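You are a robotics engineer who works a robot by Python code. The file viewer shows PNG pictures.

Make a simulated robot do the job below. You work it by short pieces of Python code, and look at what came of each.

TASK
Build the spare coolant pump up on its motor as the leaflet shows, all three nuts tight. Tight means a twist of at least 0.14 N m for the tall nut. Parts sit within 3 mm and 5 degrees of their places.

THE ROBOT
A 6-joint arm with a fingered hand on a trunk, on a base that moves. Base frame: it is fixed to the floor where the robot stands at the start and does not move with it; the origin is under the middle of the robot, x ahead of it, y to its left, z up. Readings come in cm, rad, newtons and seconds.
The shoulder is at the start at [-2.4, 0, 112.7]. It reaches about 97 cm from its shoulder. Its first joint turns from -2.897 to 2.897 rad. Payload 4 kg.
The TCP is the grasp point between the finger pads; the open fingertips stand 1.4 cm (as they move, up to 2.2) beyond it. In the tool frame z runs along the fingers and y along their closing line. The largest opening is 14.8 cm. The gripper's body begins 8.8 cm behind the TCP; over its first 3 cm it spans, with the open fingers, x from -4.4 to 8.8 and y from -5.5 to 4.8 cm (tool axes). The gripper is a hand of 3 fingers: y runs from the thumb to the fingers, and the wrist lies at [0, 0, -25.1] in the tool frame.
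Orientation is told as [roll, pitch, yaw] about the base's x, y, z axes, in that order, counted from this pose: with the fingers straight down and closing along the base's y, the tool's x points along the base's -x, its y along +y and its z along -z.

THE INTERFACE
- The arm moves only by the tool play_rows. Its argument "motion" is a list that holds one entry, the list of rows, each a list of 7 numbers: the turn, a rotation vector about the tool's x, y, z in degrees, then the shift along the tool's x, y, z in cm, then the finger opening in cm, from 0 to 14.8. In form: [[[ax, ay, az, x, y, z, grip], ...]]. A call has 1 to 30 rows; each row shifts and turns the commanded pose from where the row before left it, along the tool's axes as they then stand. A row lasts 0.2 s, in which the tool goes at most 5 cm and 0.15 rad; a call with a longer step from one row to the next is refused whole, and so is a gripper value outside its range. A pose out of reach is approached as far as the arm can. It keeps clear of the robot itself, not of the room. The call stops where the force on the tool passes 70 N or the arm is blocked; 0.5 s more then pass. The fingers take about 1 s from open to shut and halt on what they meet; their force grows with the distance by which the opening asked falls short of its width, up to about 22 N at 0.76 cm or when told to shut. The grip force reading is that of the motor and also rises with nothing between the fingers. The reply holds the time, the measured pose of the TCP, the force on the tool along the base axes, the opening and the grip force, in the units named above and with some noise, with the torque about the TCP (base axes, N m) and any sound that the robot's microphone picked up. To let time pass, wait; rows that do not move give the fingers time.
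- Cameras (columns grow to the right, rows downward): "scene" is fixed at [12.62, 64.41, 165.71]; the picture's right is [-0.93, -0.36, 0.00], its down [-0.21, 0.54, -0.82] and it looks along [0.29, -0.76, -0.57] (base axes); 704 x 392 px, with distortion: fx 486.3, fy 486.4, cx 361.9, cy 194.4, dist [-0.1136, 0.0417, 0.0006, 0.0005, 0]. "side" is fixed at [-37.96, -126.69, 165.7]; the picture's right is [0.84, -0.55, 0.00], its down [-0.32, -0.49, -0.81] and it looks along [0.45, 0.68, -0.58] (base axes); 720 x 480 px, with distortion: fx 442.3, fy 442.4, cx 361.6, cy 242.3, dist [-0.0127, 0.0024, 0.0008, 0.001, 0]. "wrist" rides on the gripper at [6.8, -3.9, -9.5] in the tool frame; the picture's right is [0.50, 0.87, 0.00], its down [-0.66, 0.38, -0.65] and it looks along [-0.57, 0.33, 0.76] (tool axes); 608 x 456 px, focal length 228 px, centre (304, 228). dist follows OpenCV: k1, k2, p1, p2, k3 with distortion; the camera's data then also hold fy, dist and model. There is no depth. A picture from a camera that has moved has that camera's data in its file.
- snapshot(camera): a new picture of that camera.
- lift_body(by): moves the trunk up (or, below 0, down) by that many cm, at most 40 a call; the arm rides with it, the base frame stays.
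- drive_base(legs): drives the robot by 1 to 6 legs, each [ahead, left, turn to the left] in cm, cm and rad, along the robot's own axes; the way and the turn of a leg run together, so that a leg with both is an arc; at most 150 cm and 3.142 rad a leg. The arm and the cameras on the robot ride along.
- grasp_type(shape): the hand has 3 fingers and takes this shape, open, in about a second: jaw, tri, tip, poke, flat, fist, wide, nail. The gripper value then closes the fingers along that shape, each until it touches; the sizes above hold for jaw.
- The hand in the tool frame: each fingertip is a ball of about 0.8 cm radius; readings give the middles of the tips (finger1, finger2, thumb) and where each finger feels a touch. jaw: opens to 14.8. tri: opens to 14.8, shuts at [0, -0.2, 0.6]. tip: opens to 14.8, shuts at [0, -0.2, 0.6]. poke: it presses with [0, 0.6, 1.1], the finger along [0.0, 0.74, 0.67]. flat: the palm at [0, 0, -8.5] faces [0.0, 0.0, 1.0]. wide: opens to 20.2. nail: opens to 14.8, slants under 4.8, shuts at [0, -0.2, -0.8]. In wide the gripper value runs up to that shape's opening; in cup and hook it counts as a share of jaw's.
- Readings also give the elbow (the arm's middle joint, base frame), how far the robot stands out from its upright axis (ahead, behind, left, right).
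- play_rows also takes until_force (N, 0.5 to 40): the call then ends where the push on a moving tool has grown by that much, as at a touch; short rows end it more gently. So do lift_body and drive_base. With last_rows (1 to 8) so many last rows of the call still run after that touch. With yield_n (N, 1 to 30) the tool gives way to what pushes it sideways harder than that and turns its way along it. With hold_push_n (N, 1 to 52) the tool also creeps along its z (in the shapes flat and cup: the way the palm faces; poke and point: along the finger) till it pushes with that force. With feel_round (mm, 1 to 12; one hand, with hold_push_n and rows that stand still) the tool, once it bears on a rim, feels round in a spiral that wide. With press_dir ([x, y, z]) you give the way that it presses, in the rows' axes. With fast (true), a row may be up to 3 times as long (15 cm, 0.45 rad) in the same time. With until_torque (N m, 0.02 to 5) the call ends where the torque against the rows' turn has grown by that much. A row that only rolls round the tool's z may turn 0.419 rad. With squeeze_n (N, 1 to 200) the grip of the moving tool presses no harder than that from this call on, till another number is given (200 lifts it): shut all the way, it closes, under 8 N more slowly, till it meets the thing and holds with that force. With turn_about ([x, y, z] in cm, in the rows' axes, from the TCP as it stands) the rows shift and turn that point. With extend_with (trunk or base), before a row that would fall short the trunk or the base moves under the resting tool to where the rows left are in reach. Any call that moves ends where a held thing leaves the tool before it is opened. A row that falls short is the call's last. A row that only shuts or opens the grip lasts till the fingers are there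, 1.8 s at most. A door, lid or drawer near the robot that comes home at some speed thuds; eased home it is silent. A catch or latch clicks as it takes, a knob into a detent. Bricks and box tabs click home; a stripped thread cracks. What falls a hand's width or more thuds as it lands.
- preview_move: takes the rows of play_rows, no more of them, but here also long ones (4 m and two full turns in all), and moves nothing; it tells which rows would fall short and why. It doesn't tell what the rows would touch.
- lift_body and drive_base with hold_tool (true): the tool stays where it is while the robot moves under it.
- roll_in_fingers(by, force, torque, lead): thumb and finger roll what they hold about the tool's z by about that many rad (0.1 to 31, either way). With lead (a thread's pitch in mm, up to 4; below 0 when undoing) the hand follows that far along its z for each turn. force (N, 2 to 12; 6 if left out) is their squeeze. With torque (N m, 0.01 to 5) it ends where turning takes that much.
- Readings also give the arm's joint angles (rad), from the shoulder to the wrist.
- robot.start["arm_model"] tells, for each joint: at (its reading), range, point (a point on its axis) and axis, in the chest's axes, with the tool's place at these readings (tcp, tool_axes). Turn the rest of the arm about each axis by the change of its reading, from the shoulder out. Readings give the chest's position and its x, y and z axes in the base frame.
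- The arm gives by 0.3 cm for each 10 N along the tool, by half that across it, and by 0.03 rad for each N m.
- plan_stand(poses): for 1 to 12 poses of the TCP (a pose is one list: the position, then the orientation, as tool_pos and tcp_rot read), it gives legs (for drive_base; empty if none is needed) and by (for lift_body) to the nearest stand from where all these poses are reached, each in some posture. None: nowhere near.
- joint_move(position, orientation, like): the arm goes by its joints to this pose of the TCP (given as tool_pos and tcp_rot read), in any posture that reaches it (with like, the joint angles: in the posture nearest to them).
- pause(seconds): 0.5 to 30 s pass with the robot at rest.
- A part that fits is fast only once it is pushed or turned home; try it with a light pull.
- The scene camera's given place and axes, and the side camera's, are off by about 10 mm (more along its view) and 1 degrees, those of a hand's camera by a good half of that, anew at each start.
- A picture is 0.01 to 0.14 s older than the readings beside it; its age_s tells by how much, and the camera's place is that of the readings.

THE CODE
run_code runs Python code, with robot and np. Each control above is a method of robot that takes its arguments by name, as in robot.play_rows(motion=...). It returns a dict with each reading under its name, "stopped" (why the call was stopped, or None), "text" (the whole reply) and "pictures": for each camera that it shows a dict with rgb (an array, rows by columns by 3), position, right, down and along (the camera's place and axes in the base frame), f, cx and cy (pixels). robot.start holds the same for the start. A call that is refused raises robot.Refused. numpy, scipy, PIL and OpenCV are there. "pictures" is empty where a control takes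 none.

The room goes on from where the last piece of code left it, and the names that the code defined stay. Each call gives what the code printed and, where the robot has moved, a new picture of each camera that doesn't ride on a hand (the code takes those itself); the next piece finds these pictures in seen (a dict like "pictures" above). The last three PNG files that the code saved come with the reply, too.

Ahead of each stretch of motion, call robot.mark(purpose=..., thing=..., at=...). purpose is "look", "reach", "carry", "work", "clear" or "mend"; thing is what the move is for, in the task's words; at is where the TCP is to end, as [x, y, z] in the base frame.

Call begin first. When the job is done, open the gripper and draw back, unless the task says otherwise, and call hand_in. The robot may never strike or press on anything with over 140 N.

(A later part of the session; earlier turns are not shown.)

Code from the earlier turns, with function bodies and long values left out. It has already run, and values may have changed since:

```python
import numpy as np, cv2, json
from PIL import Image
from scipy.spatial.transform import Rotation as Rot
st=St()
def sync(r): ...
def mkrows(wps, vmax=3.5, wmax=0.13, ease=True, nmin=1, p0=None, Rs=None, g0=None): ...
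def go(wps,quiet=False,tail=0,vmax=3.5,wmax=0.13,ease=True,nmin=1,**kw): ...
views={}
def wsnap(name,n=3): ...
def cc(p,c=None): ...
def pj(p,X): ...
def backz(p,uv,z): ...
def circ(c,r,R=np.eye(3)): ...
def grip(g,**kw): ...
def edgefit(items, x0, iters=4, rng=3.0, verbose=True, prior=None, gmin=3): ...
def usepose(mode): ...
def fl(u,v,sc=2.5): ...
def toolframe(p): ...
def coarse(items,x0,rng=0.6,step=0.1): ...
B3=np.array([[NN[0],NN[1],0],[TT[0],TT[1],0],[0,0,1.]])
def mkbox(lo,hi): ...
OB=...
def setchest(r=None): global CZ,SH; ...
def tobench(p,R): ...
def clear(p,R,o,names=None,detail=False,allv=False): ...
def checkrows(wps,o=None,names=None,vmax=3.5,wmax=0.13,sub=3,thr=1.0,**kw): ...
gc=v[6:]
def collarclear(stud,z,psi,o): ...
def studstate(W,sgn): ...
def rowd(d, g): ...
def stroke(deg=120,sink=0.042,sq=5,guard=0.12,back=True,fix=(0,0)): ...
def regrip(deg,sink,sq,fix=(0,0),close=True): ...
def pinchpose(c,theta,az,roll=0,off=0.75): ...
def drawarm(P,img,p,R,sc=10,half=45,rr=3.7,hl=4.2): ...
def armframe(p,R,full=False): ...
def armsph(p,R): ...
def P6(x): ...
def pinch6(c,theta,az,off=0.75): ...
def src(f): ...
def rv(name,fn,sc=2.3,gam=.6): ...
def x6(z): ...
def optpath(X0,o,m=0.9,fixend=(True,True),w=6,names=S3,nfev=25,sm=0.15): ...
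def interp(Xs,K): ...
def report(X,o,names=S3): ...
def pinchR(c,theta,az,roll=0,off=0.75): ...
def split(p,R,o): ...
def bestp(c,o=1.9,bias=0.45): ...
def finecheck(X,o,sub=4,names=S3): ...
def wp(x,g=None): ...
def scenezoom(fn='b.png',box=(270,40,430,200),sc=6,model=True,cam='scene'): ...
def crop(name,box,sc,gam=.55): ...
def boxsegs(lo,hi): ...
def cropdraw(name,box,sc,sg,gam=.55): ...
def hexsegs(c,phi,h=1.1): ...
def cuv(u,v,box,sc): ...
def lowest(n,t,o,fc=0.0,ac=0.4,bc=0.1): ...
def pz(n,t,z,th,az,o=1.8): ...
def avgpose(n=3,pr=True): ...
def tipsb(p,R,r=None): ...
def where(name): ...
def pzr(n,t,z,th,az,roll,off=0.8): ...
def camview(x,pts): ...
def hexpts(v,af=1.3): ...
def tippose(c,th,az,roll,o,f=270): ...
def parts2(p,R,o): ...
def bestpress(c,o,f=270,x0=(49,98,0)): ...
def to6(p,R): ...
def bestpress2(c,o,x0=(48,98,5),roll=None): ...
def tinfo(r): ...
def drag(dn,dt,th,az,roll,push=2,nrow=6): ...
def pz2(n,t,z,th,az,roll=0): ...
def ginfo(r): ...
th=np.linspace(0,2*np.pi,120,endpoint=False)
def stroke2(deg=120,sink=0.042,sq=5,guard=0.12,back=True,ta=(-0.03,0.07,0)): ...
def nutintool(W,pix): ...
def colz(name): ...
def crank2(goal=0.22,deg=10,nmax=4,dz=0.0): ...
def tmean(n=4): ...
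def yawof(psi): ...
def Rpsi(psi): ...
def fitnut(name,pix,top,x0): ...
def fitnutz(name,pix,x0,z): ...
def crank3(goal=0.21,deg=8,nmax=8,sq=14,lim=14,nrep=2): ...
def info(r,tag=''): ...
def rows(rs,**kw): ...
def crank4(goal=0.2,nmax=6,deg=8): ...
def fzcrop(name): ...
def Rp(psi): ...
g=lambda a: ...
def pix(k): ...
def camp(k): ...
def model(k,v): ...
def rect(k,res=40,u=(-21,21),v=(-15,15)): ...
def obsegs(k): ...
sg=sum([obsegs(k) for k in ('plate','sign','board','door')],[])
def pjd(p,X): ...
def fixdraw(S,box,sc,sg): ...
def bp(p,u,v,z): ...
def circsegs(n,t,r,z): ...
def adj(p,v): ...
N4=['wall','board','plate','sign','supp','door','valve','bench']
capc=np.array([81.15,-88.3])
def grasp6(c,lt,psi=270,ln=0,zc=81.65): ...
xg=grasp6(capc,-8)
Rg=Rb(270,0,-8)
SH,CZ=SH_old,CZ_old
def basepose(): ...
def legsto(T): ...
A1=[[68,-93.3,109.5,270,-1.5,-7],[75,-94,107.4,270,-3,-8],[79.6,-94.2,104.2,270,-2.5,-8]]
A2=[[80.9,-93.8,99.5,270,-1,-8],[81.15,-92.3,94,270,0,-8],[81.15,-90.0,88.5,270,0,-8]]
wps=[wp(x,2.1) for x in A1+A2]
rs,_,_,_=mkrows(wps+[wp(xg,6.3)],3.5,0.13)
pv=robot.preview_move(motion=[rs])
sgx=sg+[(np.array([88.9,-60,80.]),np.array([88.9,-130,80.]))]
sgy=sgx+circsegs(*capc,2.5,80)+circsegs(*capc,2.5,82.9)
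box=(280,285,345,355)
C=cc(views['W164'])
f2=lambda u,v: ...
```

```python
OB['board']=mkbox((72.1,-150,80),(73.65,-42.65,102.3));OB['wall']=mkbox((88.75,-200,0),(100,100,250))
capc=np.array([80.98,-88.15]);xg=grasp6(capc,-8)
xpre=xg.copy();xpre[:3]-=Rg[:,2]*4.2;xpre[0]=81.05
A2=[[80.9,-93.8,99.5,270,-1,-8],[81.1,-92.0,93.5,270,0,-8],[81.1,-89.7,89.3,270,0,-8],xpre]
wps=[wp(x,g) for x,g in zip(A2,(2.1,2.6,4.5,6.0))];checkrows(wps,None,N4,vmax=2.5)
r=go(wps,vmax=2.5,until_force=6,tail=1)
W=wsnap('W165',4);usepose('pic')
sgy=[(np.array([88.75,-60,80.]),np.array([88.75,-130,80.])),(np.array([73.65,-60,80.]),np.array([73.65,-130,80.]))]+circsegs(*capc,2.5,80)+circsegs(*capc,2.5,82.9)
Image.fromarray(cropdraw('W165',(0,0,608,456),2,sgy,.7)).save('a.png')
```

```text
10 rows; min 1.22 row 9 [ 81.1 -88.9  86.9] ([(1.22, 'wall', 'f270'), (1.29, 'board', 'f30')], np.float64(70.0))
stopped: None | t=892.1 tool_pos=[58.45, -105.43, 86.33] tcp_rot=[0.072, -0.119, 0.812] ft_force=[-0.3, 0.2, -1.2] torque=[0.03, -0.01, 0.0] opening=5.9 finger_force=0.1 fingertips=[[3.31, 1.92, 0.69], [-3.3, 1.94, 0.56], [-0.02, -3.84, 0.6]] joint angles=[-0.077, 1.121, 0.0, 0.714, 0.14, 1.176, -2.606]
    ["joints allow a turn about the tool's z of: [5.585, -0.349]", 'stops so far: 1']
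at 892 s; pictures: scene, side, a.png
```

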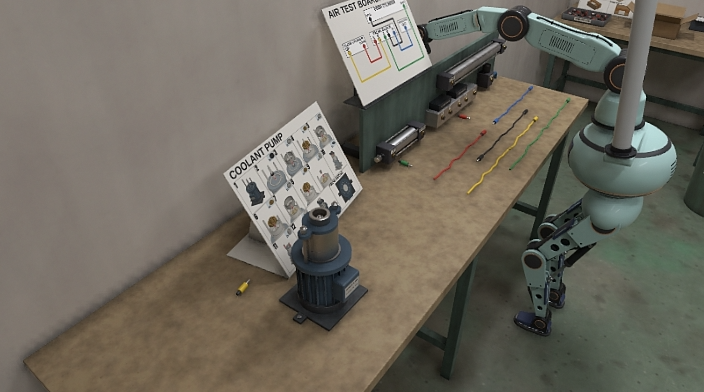

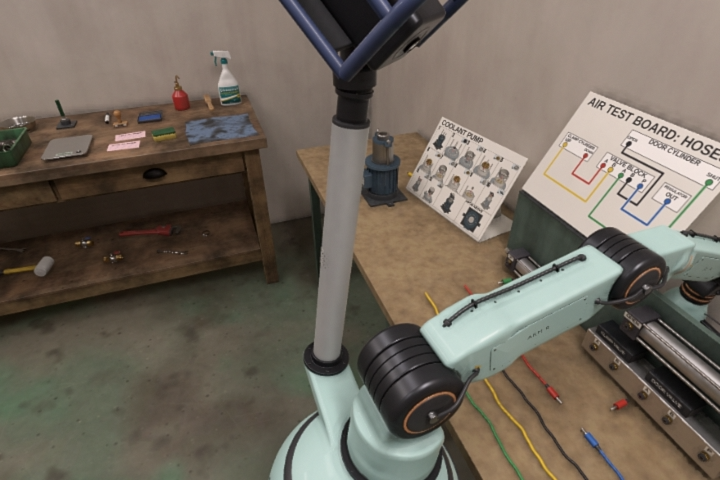

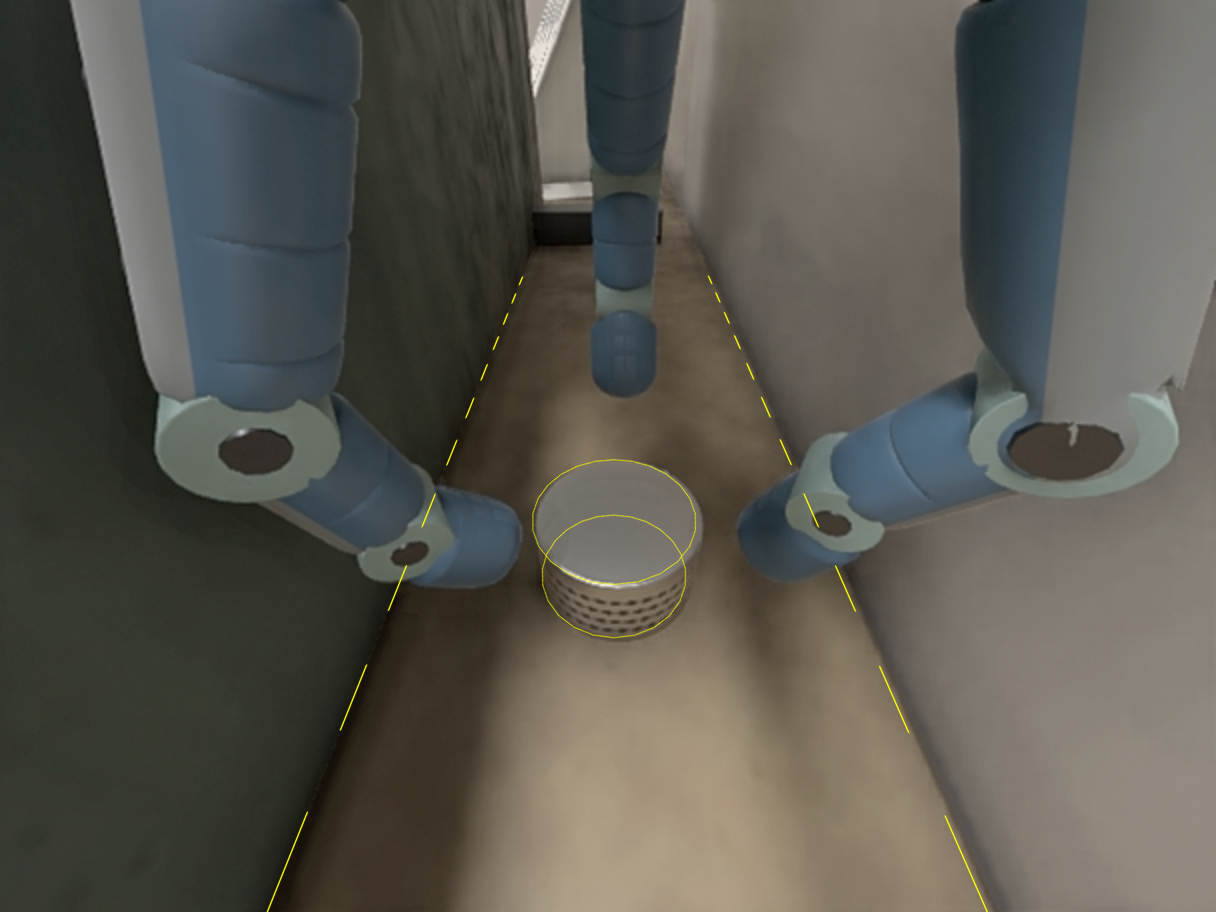

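```python
Ca,Cb=cc(views['W164']),cc(views['W165'])
def it2(v,mask=True):
    X=circ(np.array([v[0],v[1],v[2]])@B3,v[3]);Xa=circ(np.array([v[0]+v[4],v[1]+v[5],v[2]])@B3,v[3])
    return [(Cb,X,np.ones(len(X),bool)),(Ca,Xa,np.ones(len(X),bool))]
v=edgefit(it2,[81.1,-88.2,82.9,2.56,-0.1,0.05],iters=6,rng=2,prior=lambda y:np.r_[y[4]*3,y[5]*3,(y[2]-82.9)*5])
capr=v[3];tp,tR=toolframe(views['W165']);print('pic pose',(B3@tp).round(2),'cmd',(B3@st.p).round(2),'cap top in tool',(tR.T@(v[:3]@B3-tp)).round(2))
Image.fromarray(cropdraw('W165',(255,215,365,330),9,circsegs(v[0],v[1],v[3],80)+circsegs(v[0],v[1],v[3],v[2]),.8)).save('a.png')
xg=grasp6(v[:2],-8);print(xg,clear(*P6(xg),6.2,N4,detail=2.7))
```

```text
fit [81.129, -88.181, 82.851, 2.536, -0.155, 0.036] n 243 med 0.1
pic pose [ 81.32 -88.99  86.19] cmd [ 81.05 -88.81  86.35] cap top in tool [-0.21  0.32  3.42]
[ 81.13 -88.26  82.19 270.     0.    -8.  ] ([(0.58, 'bench', 'f270'), (0.58, 'bench', 'f30'), (1.11, 'wall', 'f270'), (1.32, 'board', 'f30'), (1.39, 'bench', 'f150'), (2.42, 'plate', 'neck'), (2.67, 'valve', 'f30')], np.float64(70.3))
at 892 s; pictures: a.png
```

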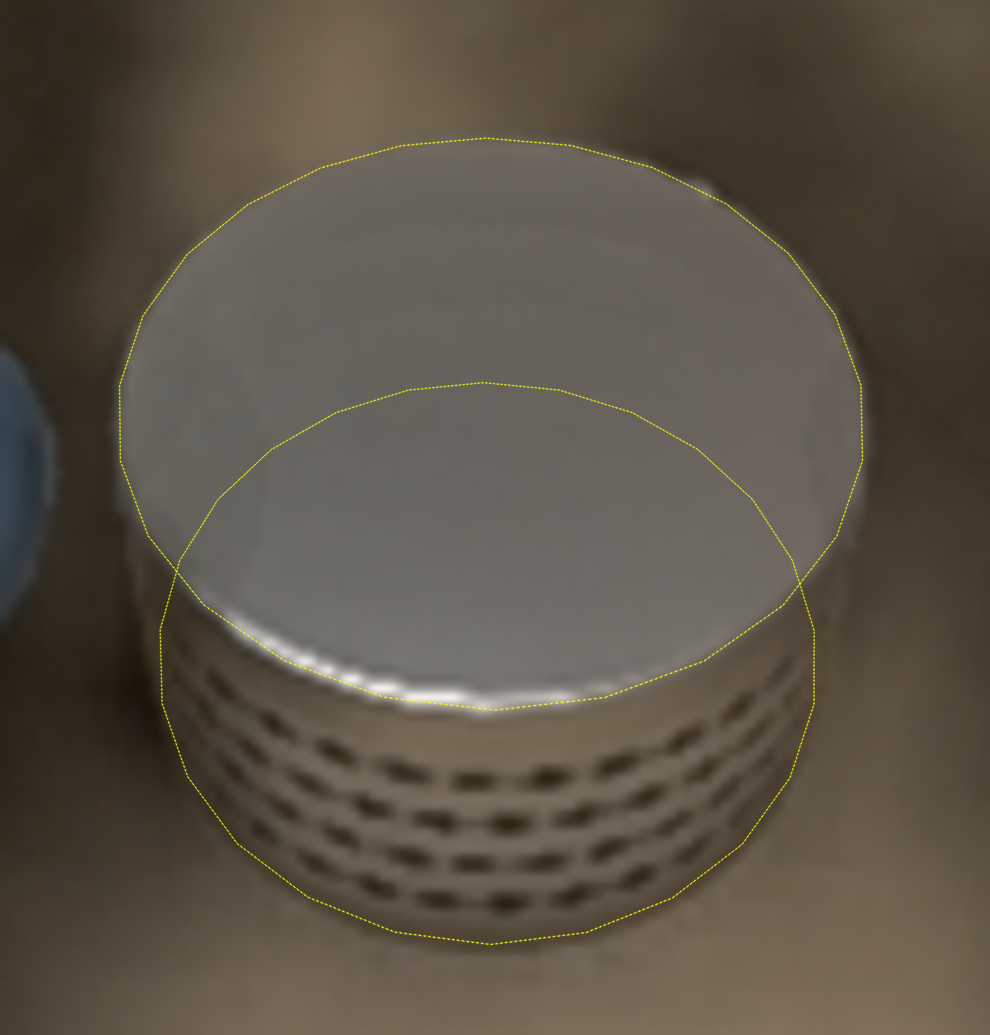

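```python
d=(xg[:3]-B3@tp)@B3;print(d@B3.T)
r=go([(st.p+d,None,6.3)],vmax=1.5,until_force=5,tail=1)
if not r['stopped']:
    r=grip(0,squeeze_n=7);info(r)
    r=robot.pause(seconds=0.5);info(r);tinfo(r)
W=wsnap('W166',4);usepose('pic')
Image.fromarray(cropdraw('W166',(190,130,430,330),5,circsegs(v[0],v[1],v[3],80)+circsegs(v[0],v[1],v[3],v[2]),.8)).save('a.png')
```

```text
[-0.19  0.74 -3.99]
stopped: None | t=894.1 tool_pos=[58.26, -104.48, 82.41] tcp_rot=[0.072, -0.119, 0.812] ft_force=[-0.3, 0.4, -0.3] torque=[0.01, -0.01, -0.01] opening=6.14 finger_force=0.0 fingertips=[[3.35, 2.08, 0.63], [-3.45, 1.95, 0.62], [-0.01, -3.82, 0.69]] joint angles=[-0.089, 1.176, 0.0, 0.714, 0.141, 1.119, -2.602]
    ["joints allow a turn about the tool's z of: [5.585, -0.349]", 'stops so far: 1']
stopped: None | t=895.5 tool_pos=[58.26, -104.48, 82.41] tcp_rot=[0.072, -0.119, 0.812] ft_force=[0.6, 0.2, -0.6] torque=[0.0, 0.0, 0.01] opening=4.55 finger_force=7.4 fingertips=[[2.65, 1.56, 0.51], [-2.63, 1.64, 0.59], [0.06, -2.98, 0.67]] joint angles=[-0.089, 1.175, 0.0, 0.714, 0.141, 1.119, -2.602]
    ['mean force: [-0.05, -0.2, -0.05]', 'touch: [[2.26, 1.25, 0.57], [-2.07, 1.29, 0.51], [-0.06, -2.34, 0.59]]', "joints allow a turn about the tool's z of: [5.585, -0.349]", 'stops so far: 1']
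 895.5 psi 270 Ftool [ 0.2 -0.1  0. ] T [0.0, 0.0, 0.01] rho [3.08 3.1  2.98] lead [ 0. -2.  1.] zt [0.51 0.59 0.67] ff 7.4 touch [[2.26, 1.25, 0.57], [-2.07, 1.29, 0.51], [-0.06, -2.34, 0.59]] 
 896.0 psi 270 Ftool [-0.4  0.1  0. ] T [0.0, -0.01, -0.02] rho [3.08 3.1  2.98] lead [ 0. -2.  1.] zt [0.51 0.59 0.67] ff 6.6 touch [[2.2, 1.18, 0.58], [-2.09, 1.28, 0.48], [0.01, -2.31, 0.48]] 
F bench [0.06 0.38 0.03] tips [[78.22, -89.58, 81.7], [80.77, -84.99, 82.26], [83.44, -89.57, 81.53]] touch [[78.77, -89.37, 81.66], [80.82, -85.65, 82.27], [82.89, -89.22, 81.77]]
at 896 s; pictures: scene, side, a.png
```

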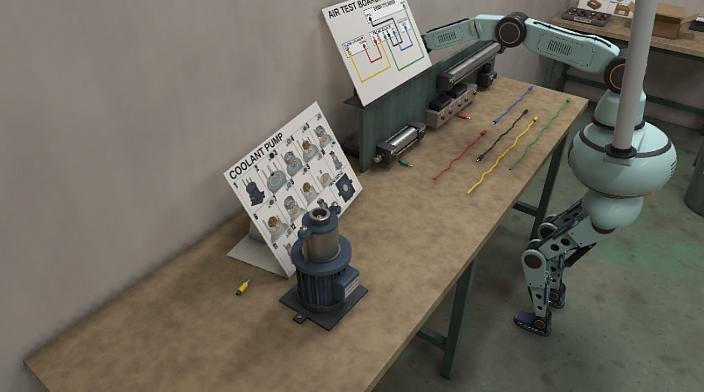

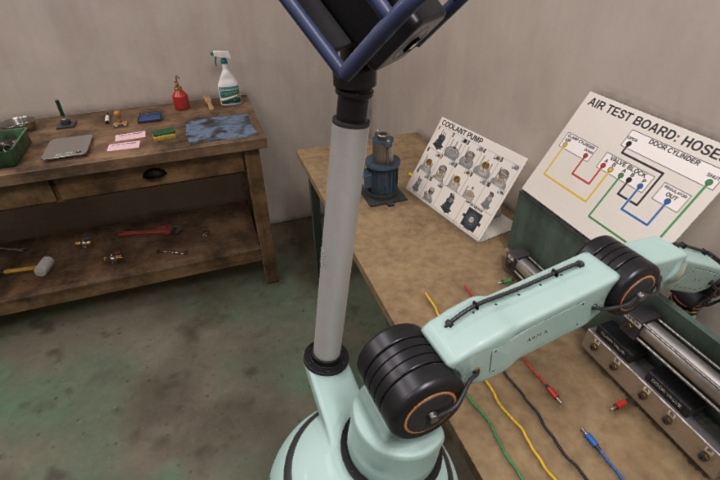

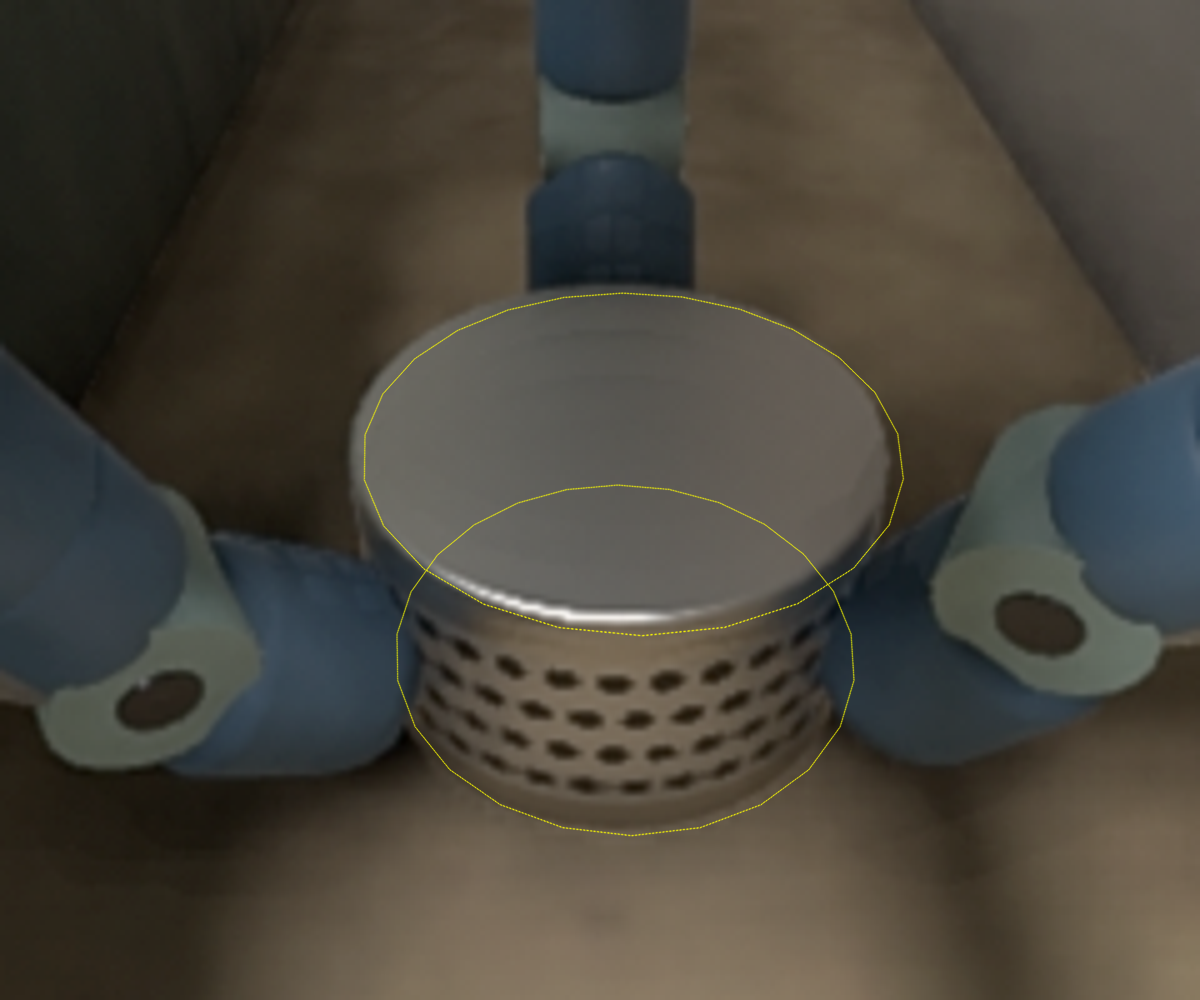

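```python
x0=to6(*tobench(st.p,st.R));print(x0)
R240=lambda psi:(psi,8*np.cos(np.radians(psi)),8*np.sin(np.radians(psi)))
b,h=basepose();bb=B3[:2,:2]@b
endrel=np.array([49.65,5.7])-np.array([1.5,-36])
E1=[[80.9,-88.6,86.3,270,0,-8],[81.0,-90.0,89.8,270,0,-8],[81.0,-92.5,94,270,0,-8],[80.9,-94.2,99.5,270,-1,-8],[80.1,-94.6,104.8,270,-2.5,-8],[76,-94.4,108.6,270,-3,-8],[68.5,-92.5,110.5,267,-3,-8],[63,-82,111,*R240(258)],[61.9,-68,111,*R240(248)],[*(bb+endrel),111,*R240(240)]]
wps=[wp(x,0) for x in E1];checkrows(wps,4.6,N4+['leaf'],vmax=3.0)
rs,_,_,_=mkrows(wps,3.0,0.13);pv=robot.preview_move(motion=[rs[:30]]);print(len(rs),pv['text'][:200])
report(np.array(E1),4.6,N4+['leaf'])
```

```text
[ 80.86 -88.07  82.36 270.     0.    -8.  ]
27 rows; min 1.3 row 0 [ 80.9 -88.1  82.9] ([(1.3, 'bench', 'f270'), (1.3, 'bench', 'f30'), (1.43, 'board', 'f30')], np.float64(70.0))
27 every row is in reach
fingertips at the last pose, as now bent (base frame): [[44.6, -67.6, 110.2], [49.7, -66.0, 110.9], [48.4, -71.1, 110.2]]
[80.9, -88.6, 86.3, 270.0, 0.0, -8.0] 69.8 [(1.46, 'board', 'f30'), (1.74, 'wall', 'f270'), (2.55, 'board', 'palm')]
[81.0, -90.0, 89.8, 270.0, 0.0, -8.0] 69.9 [(1.56, 'board', 'f30'), (1.64, 'wall', 'f270'), (2.47, 'plate', 'palm')]
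[81.0, -92.5, 94.0, 270.0, 0.0, -8.0] 70.0 [(1.56, 'board', 'f30'), (1.64, 'wall', 'f270'), (2.77, 'board', 'palm')]
[80.9, -94.2, 99.5, 270.0, -1.0, -8.0] 70.2 [(1.57, 'board', 'f30'), (1.81, 'wall', 'f270'), (3.31, 'door', 'f30')]
[80.1, -94.6, 104.8, 270.0, -2.5, -8.0] 69.8 [(2.72, 'wall', 'f270'), (2.94, 'board', 'f30'), (4.36, 'sign', 'f150')]
[76.0, -94.4, 108.6, 270.0, -3.0, -8.0] 66.7 [(4.01, 'sign', 'f150'), (4.6, 'board', 'f30')]
[68.5, -92.5, 110.5, 267.0, -3.0, -8.0] 60.3 []
[63.0, -82.0, 111.0, 258.0, -1.7, -7.8] 57.3 []
[61.9, -68.0, 111.0, 248.0, -3.0, -7.4] 60.4 []
[61.9, -55.4, 111.0, 240.0, -4.0, -6.9] 66.6 []
at 896 s; pictures: scene, side
```

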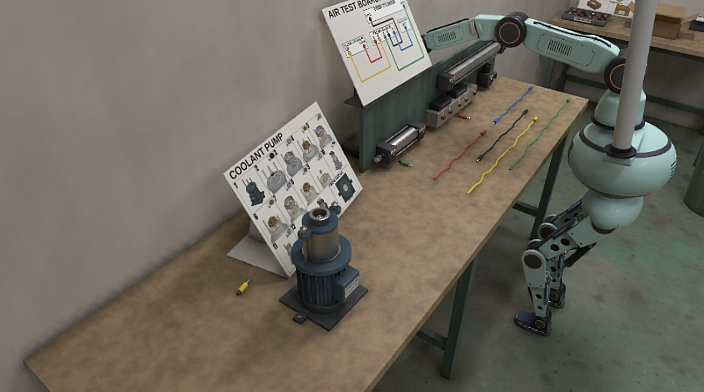

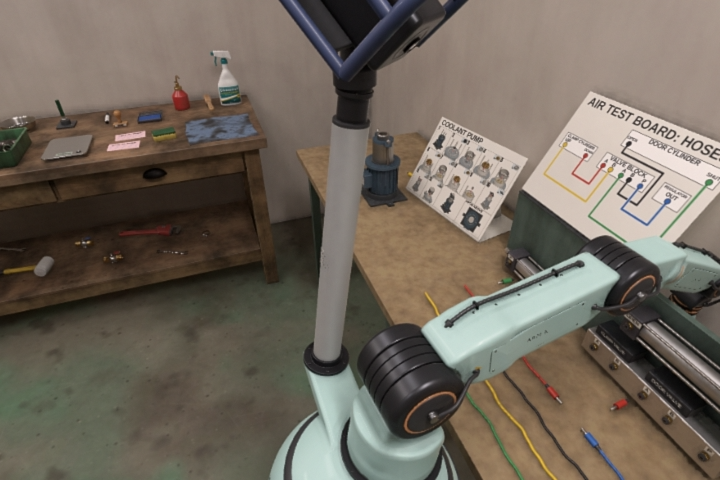

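```python
robot.mark(purpose='carry',thing='strainer cap',at=[49.65,-5.95,105.2])
r=go(wps,vmax=3.0,squeeze_n=8);info(r)
W=wsnap('W167',4);usepose('pic')
Image.fromarray(crop('W167',(190,130,430,330),5,.8)).save('a.png')
```

```text
stopped: None | t=901.9 tool_pos=[47.56, -68.27, 110.97] tcp_rot=[0.069, -0.117, 0.287] ft_force=[0.1, -0.4, 0.0] torque=[0.01, -0.02, -0.01] opening=4.56 finger_force=7.9 fingertips=[[2.65, 1.56, 0.51], [-2.68, 1.46, 0.47], [0.06, -2.98, 0.67]] joint angles=[-0.714, 0.634, 0.0, 1.009, -0.04, 1.272, -1.389]
    ['touch: [[2.19, 1.2, 0.63], [-2.18, 1.43, 0.56], [-0.09, -2.42, 0.62]]', "joints allow a turn about the tool's z of: [4.363, -1.571]", 'stops so far: 1']
 901.9 psi 240 Ftool [ 0.  -0.4 -0. ] T [0.01, -0.02, -0.01] rho [3.08 3.05 2.98] lead [0. 1. 1.] zt [0.51 0.47 0.67] ff 7.9 touch [[2.19, 1.2, 0.63], [-2.18, 1.43, 0.56], [-0.09, -2.42, 0.62]]
at 902 s; pictures: scene, side, a.png
```

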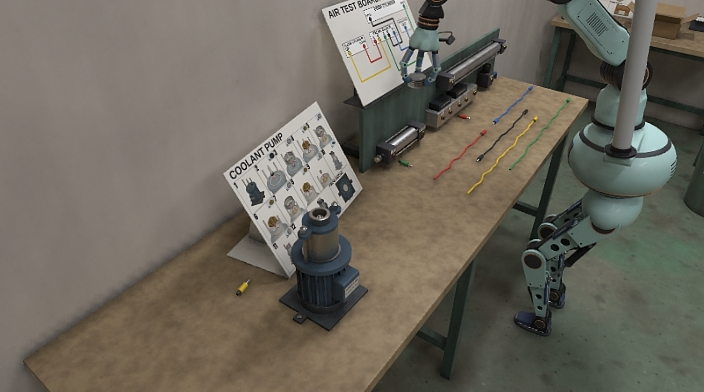

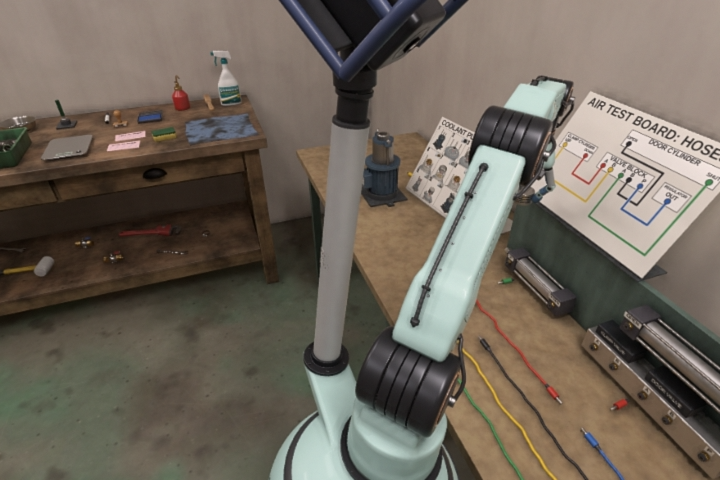

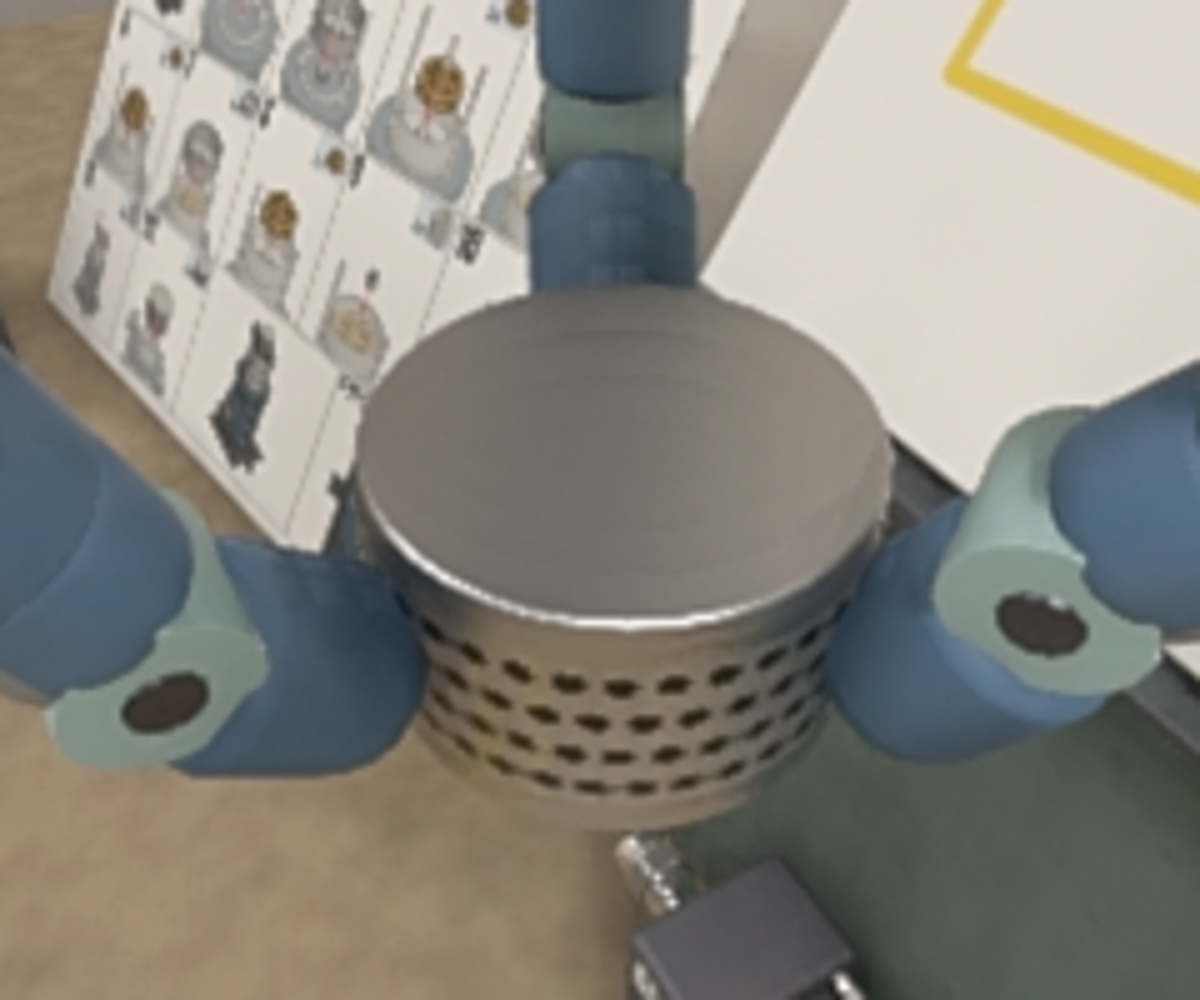

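```python
L=legsto([(1.5,-58),(1.5,-36)]);print(L)
r=robot.drive_base(legs=L);sync(r);setchest(r);print(r['text'])
b,h=basepose();print(B3[:2,:2]@b,h,SH,to6(*tobench(st.p,st.R)))
W=wsnap('W168',4);usepose('pic')
Image.fromarray(crop('W168',(170,130,450,420),4,.8)).save('a.png')
```

```text
[[-12.59815802111799, 39.008214021105324, 0.0], [-0.1845370772985323, 21.999226033365403, 0.0]]
t: 908.1
tool_pos: [50.03, -5.95, 110.97]
tcp_rot: [0.069, -0.119, 0.285]
ft_force: [0.2, 0.0, -0.9]
torque: [-0.01, -0.01, 0.0]
opening: 4.57
finger_force: 7.8
shape: tip
fingertips: [[2.65, 1.56, 0.51], [-2.68, 1.46, 0.47], [0.06, -2.98, 0.67]]
touch: [[2.11, 1.24, 0.51], [-2.26, 1.15, 0.5], [0.02, -2.52, 0.57]]
joint angles: [-0.714, 0.632, 0.0, 1.011, -0.04, 1.271, -1.391]
elbow: [16.76, -24.37, 137.91]
trunk travel left (down, up): [-27.6, 4.0]
robot x, y, heading: [-6.5, -35.03, -0.244]
stands out: [52.4, 27.7, 48.3, 26.0]
chest position: [-12.22, -33.98, 113.07]
chest axes: [[0.9618, -0.2407, -0.1306], [0.2429, 0.9701, 0.0004], [0.1266, -0.0321, 0.9914]]
stops so far: 1
[  1.8  -35.58] -0.24534244939849847 [ -1.04 -35.92 112.68] [ 50.05   5.81 110.97 239.76  -3.95  -6.82]
at 908 s; pictures: scene, side, a.png
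```

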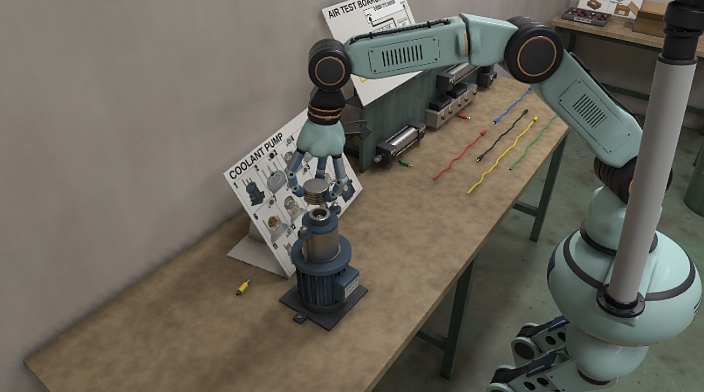

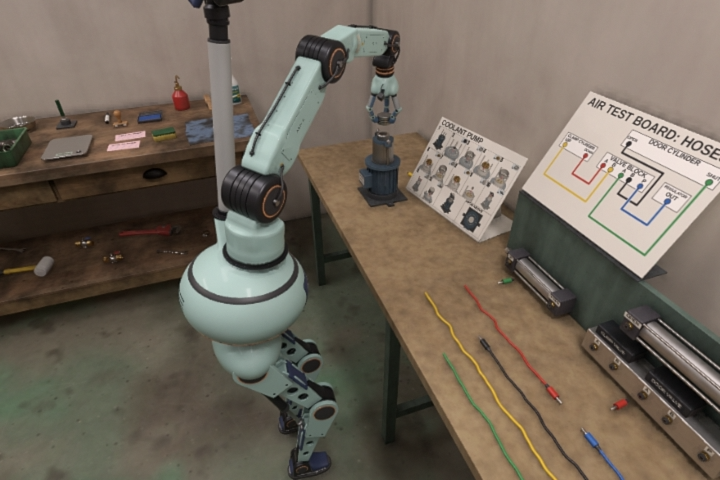

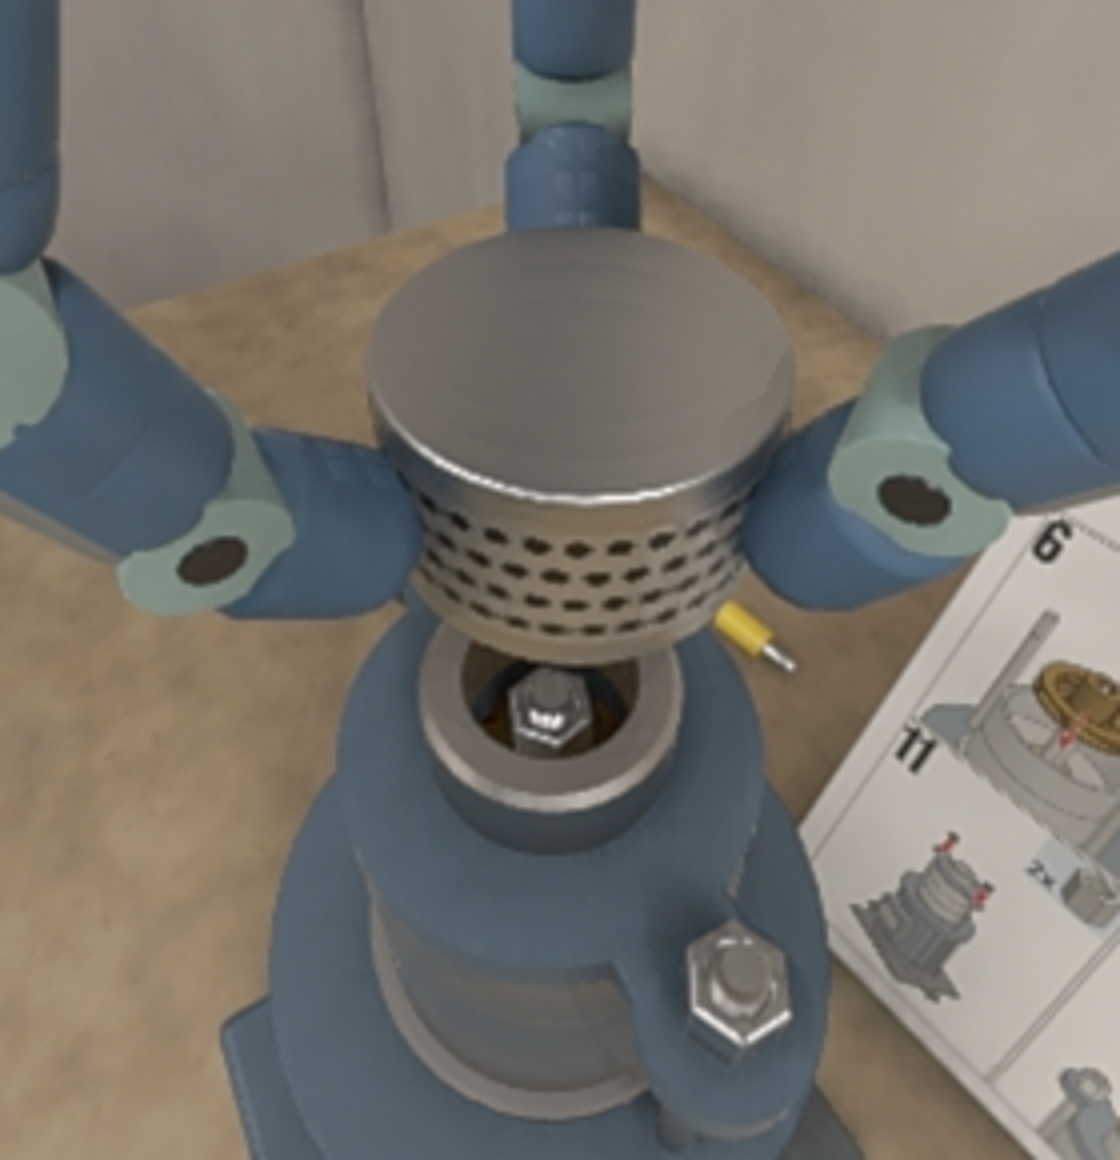

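```python
print(gc)
def capfit(name,v0,rt=2.536,h=2.87,rb=2.56,verbose=True):
    W_=views[name];C=cc(W_);cam=C['position']
    def it_(v,mask=True):
        Rr=Rot.from_rotvec([v[3],v[4],0]).as_matrix();X=circ(v[:3],rt,Rr);cb_=v[:3]-Rr[:,2]*h;Xb=circ(cb_,rb,Rr)
        d=cam[:2]-cb_[:2];d/=np.linalg.norm(d);mb=((Xb-cb_)[:,:2]@d)/rb>np.cos(np.radians(42))
        return [(C,X,np.ones(len(X),bool)),(C,Xb,mb)]
    v=edgefit(it_,v0,iters=6,rng=3,verbose=verbose);return v,it_(v)
def collarfit(name,x0,ang=100):
    W_=views[name];C=cc(W_);cam=C['position']
    def it_(v,mask=True):
        X=circ(v[:3],gc[2]);d=cam[:2]-v[:2];d/=np.linalg.norm(d);Xi=circ(v[:3],gc[3] if len(gc)>3 and 1.3<gc[3]<1.6 else 1.48)
        return [(C,X,((X-v[:3])[:,:2]@d)/gc[2]>np.cos(np.radians(ang))),(C,Xi,((Xi-v[:3])[:,:2]@d)/1.48>np.cos(np.radians(ang)))]
    v=edgefit(it_,coarse(it_,x0,0.4),iters=6,rng=2);return v,it_(v)
def drawit(name,items,box,sc):
    im=crop(name,box,sc,.8)
    for C,X,m in items:
        uv=(np.array([607,455])-pj(C,X)[0]-box[:2]+.5)*sc-.5
        for q,k in zip(uv,m): cv2.circle(im,(int(q[0]),int(q[1])),2,(255,255,0) if k else (255,0,0),-1)
    return im
tp,tR=toolframe(views['W168'])
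tp6,tR6=toolframe(views['W166']);v166,_=capfit('W166',[*(np.array([81.03,-88.1,82.87])@B3),0,0]);ct=tR6.T@(v166[:3]-tp6);print('cap top in tool at the pick',ct.round(2),'tilt deg',np.degrees(v166[3:]).round(1))
vc,I1=capfit('W168',[*(tp+tR@ct),0,0]);print('cap top in tool',(tR.T@(vc[:3]-tp)).round(2),'tilt deg',np.degrees(vc[3:]).round(1))
vk,I2=collarfit('W168',[49.65,-5.95,104.75])
Image.fromarray(drawit('W168',I1+I2,(240,170,390,360),7)).save('a.png')
```

```text
[ 0.45  1.3   1.48 -5.97  1.8   5.  ]
fit [58.382, -104.465, 82.896, -0.001, 0.001] n 145 med 0.195
cap top in tool at the pick [-0.11  0.1  -0.57] tilt deg [-0.1  0.1]
fit [50.0, -5.923, 111.4, 0.011, -0.007] n 143 med 0.2
cap top in tool [-0.12  0.02 -0.58] tilt deg [ 0.6 -0.4]
fit [49.577, -5.919, 104.61] n 134 med 0.1
at 908 s; pictures: a.png
```

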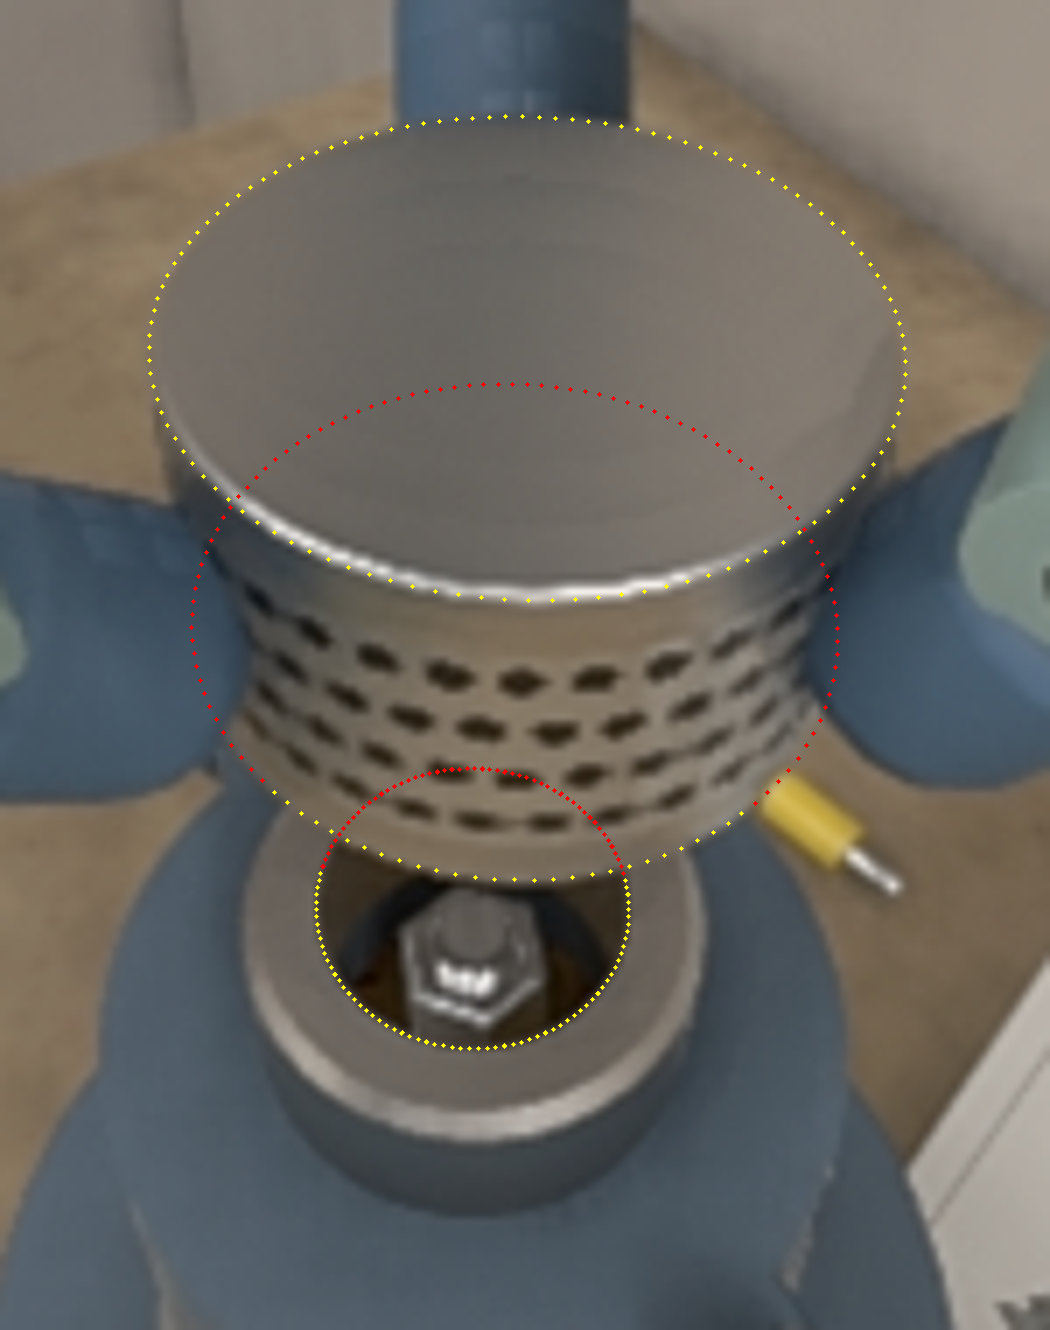

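```python
r=go([(st.p+np.array([-0.45,-0.04,-3.1]),None,0)],vmax=1.5,tail=1,until_force=4)
W=wsnap('W169',4);usepose('pic');tp,tR=toolframe(W);ct=np.array([-0.12,0.02,-0.58])
vc,I1=capfit('W169',[*(tp+tR@ct),0,0]);print('cap top in tool',(tR.T@(vc[:3]-tp)).round(2),'tilt deg',np.degrees(vc[3:]).round(1))
C=cc(W)
I2=[(C,circ([49.58,-5.92,104.65],2.15),np.ones(len(th),bool)),(C,circ([49.58,-5.92,102.95],2.15),np.zeros(len(th),bool)),(C,circ([49.58,-5.92,102.95],4.0),np.zeros(len(th),bool))]
Image.fromarray(drawit('W169',I1+I2,(220,170,420,400),6)).save('a.png')
```

```text
stopped: None | t=909.8 tool_pos=[49.41, -5.8, 107.78] tcp_rot=[0.069, -0.119, 0.285] ft_force=[0.1, 1.2, 0.1] torque=[-0.01, -0.01, 0.02] opening=4.57 finger_force=8.1 fingertips=[[2.65, 1.56, 0.51], [-2.68, 1.46, 0.47], [0.06, -2.98, 0.67]] joint angles=[-0.714, 0.63, 0.0, 1.105, -0.04, 1.178, -1.386]
    ['touch: [[2.12, 1.18, 0.58], [-2.35, 1.17, 0.53], [-0.01, -2.53, 0.57]]', "joints allow a turn about the tool's z of: [4.363, -1.571]", 'stops so far: 1']
fit [49.577, -5.847, 108.402, 0.015, -0.008] n 138 med 0.196
cap top in tool [-0.13  0.03 -0.57] tilt deg [ 0.9 -0.5]
at 910 s; pictures: scene, side, a.png
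```

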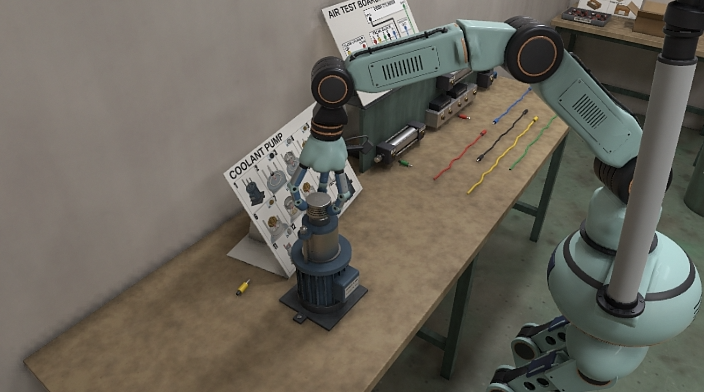

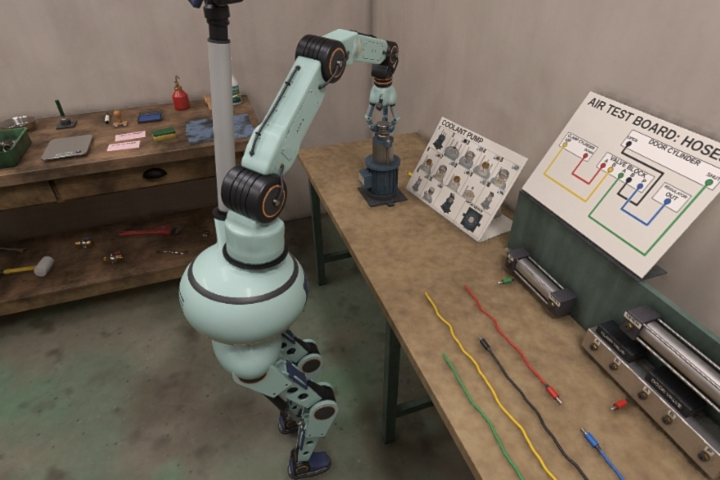

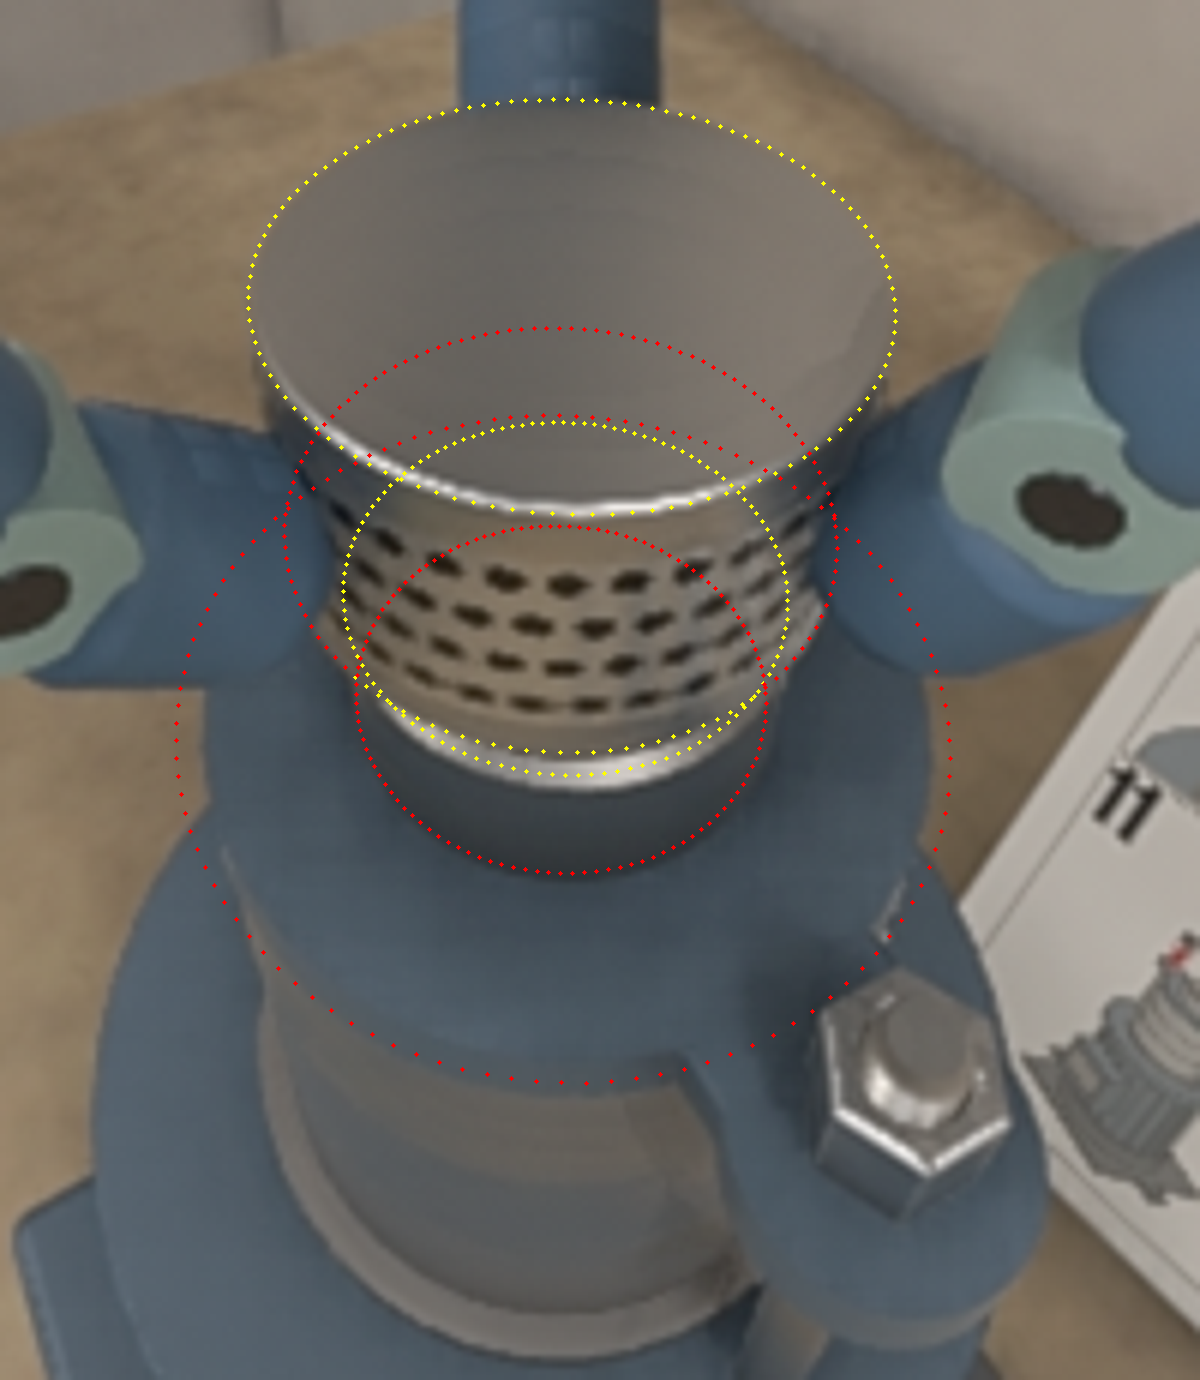

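```python
def arcm(C,c,X,r,a0,a1):
    d=C['position'][:2]-c[:2];az=(np.degrees(np.arctan2((X-c)[:,1],(X-c)[:,0])-np.arctan2(d[1],d[0]))+180)%360-180;return (az>a0)&(az<a1)
def covitems(C,c,g,w=55):
    out=[]
    for r_,dz,a in ((g[0],g[1],(-w,w)),(g[2],g[3],(-w,w)),(g[4],g[5],(-110,-65)),(g[4],g[5],(70,105))):
        cc_=np.array(c)+[0,0,dz];X=circ(cc_,r_);out.append((C,X,arcm(C,cc_,X,r_,*a)))
    return out
C8,C9=cc(views['W168']),cc(views['W169']);k0=np.array([49.577,-5.919,104.61])
g=edgefit(lambda g:covitems(C8,k0,g,65),[2.2,-0.2,2.2,-1.7,3.7,-1.7],iters=6,rng=2,prior=lambda g:np.array([(g[0]-g[2])*20,(g[3]-g[5])*20]))
k9=edgefit(lambda c:covitems(C9,c,g),k0,iters=6,rng=2.5)
Rr=Rot.from_rotvec([vc[3],vc[4],0]).as_matrix();cbot=vc[:3]-Rr[:,2]*2.87;print('cap bottom',cbot.round(2),'top',vc[:3].round(2),'collar',k9.round(2),'diff',(k9-cbot).round(2))
Image.fromarray(np.hstack([drawit('W168',covitems(C8,k0,g,65),(230,230,400,400),5),drawit('W169',covitems(C9,k9,g),(230,230,400,400),5)])).save('a.png')
```

```text
fit [2.201, -0.16, 2.191, -1.804, 3.783, -1.805] n 111 med 0.098
fit [49.59, -5.962, 104.726] n 90 med 0.1
cap bottom [ 49.6   -5.8  105.53] top [ 49.58  -5.85 108.4 ] collar [ 49.59  -5.96 104.73] diff [-0.01 -0.16 -0.81]
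at 910 s; pictures: a.png
```

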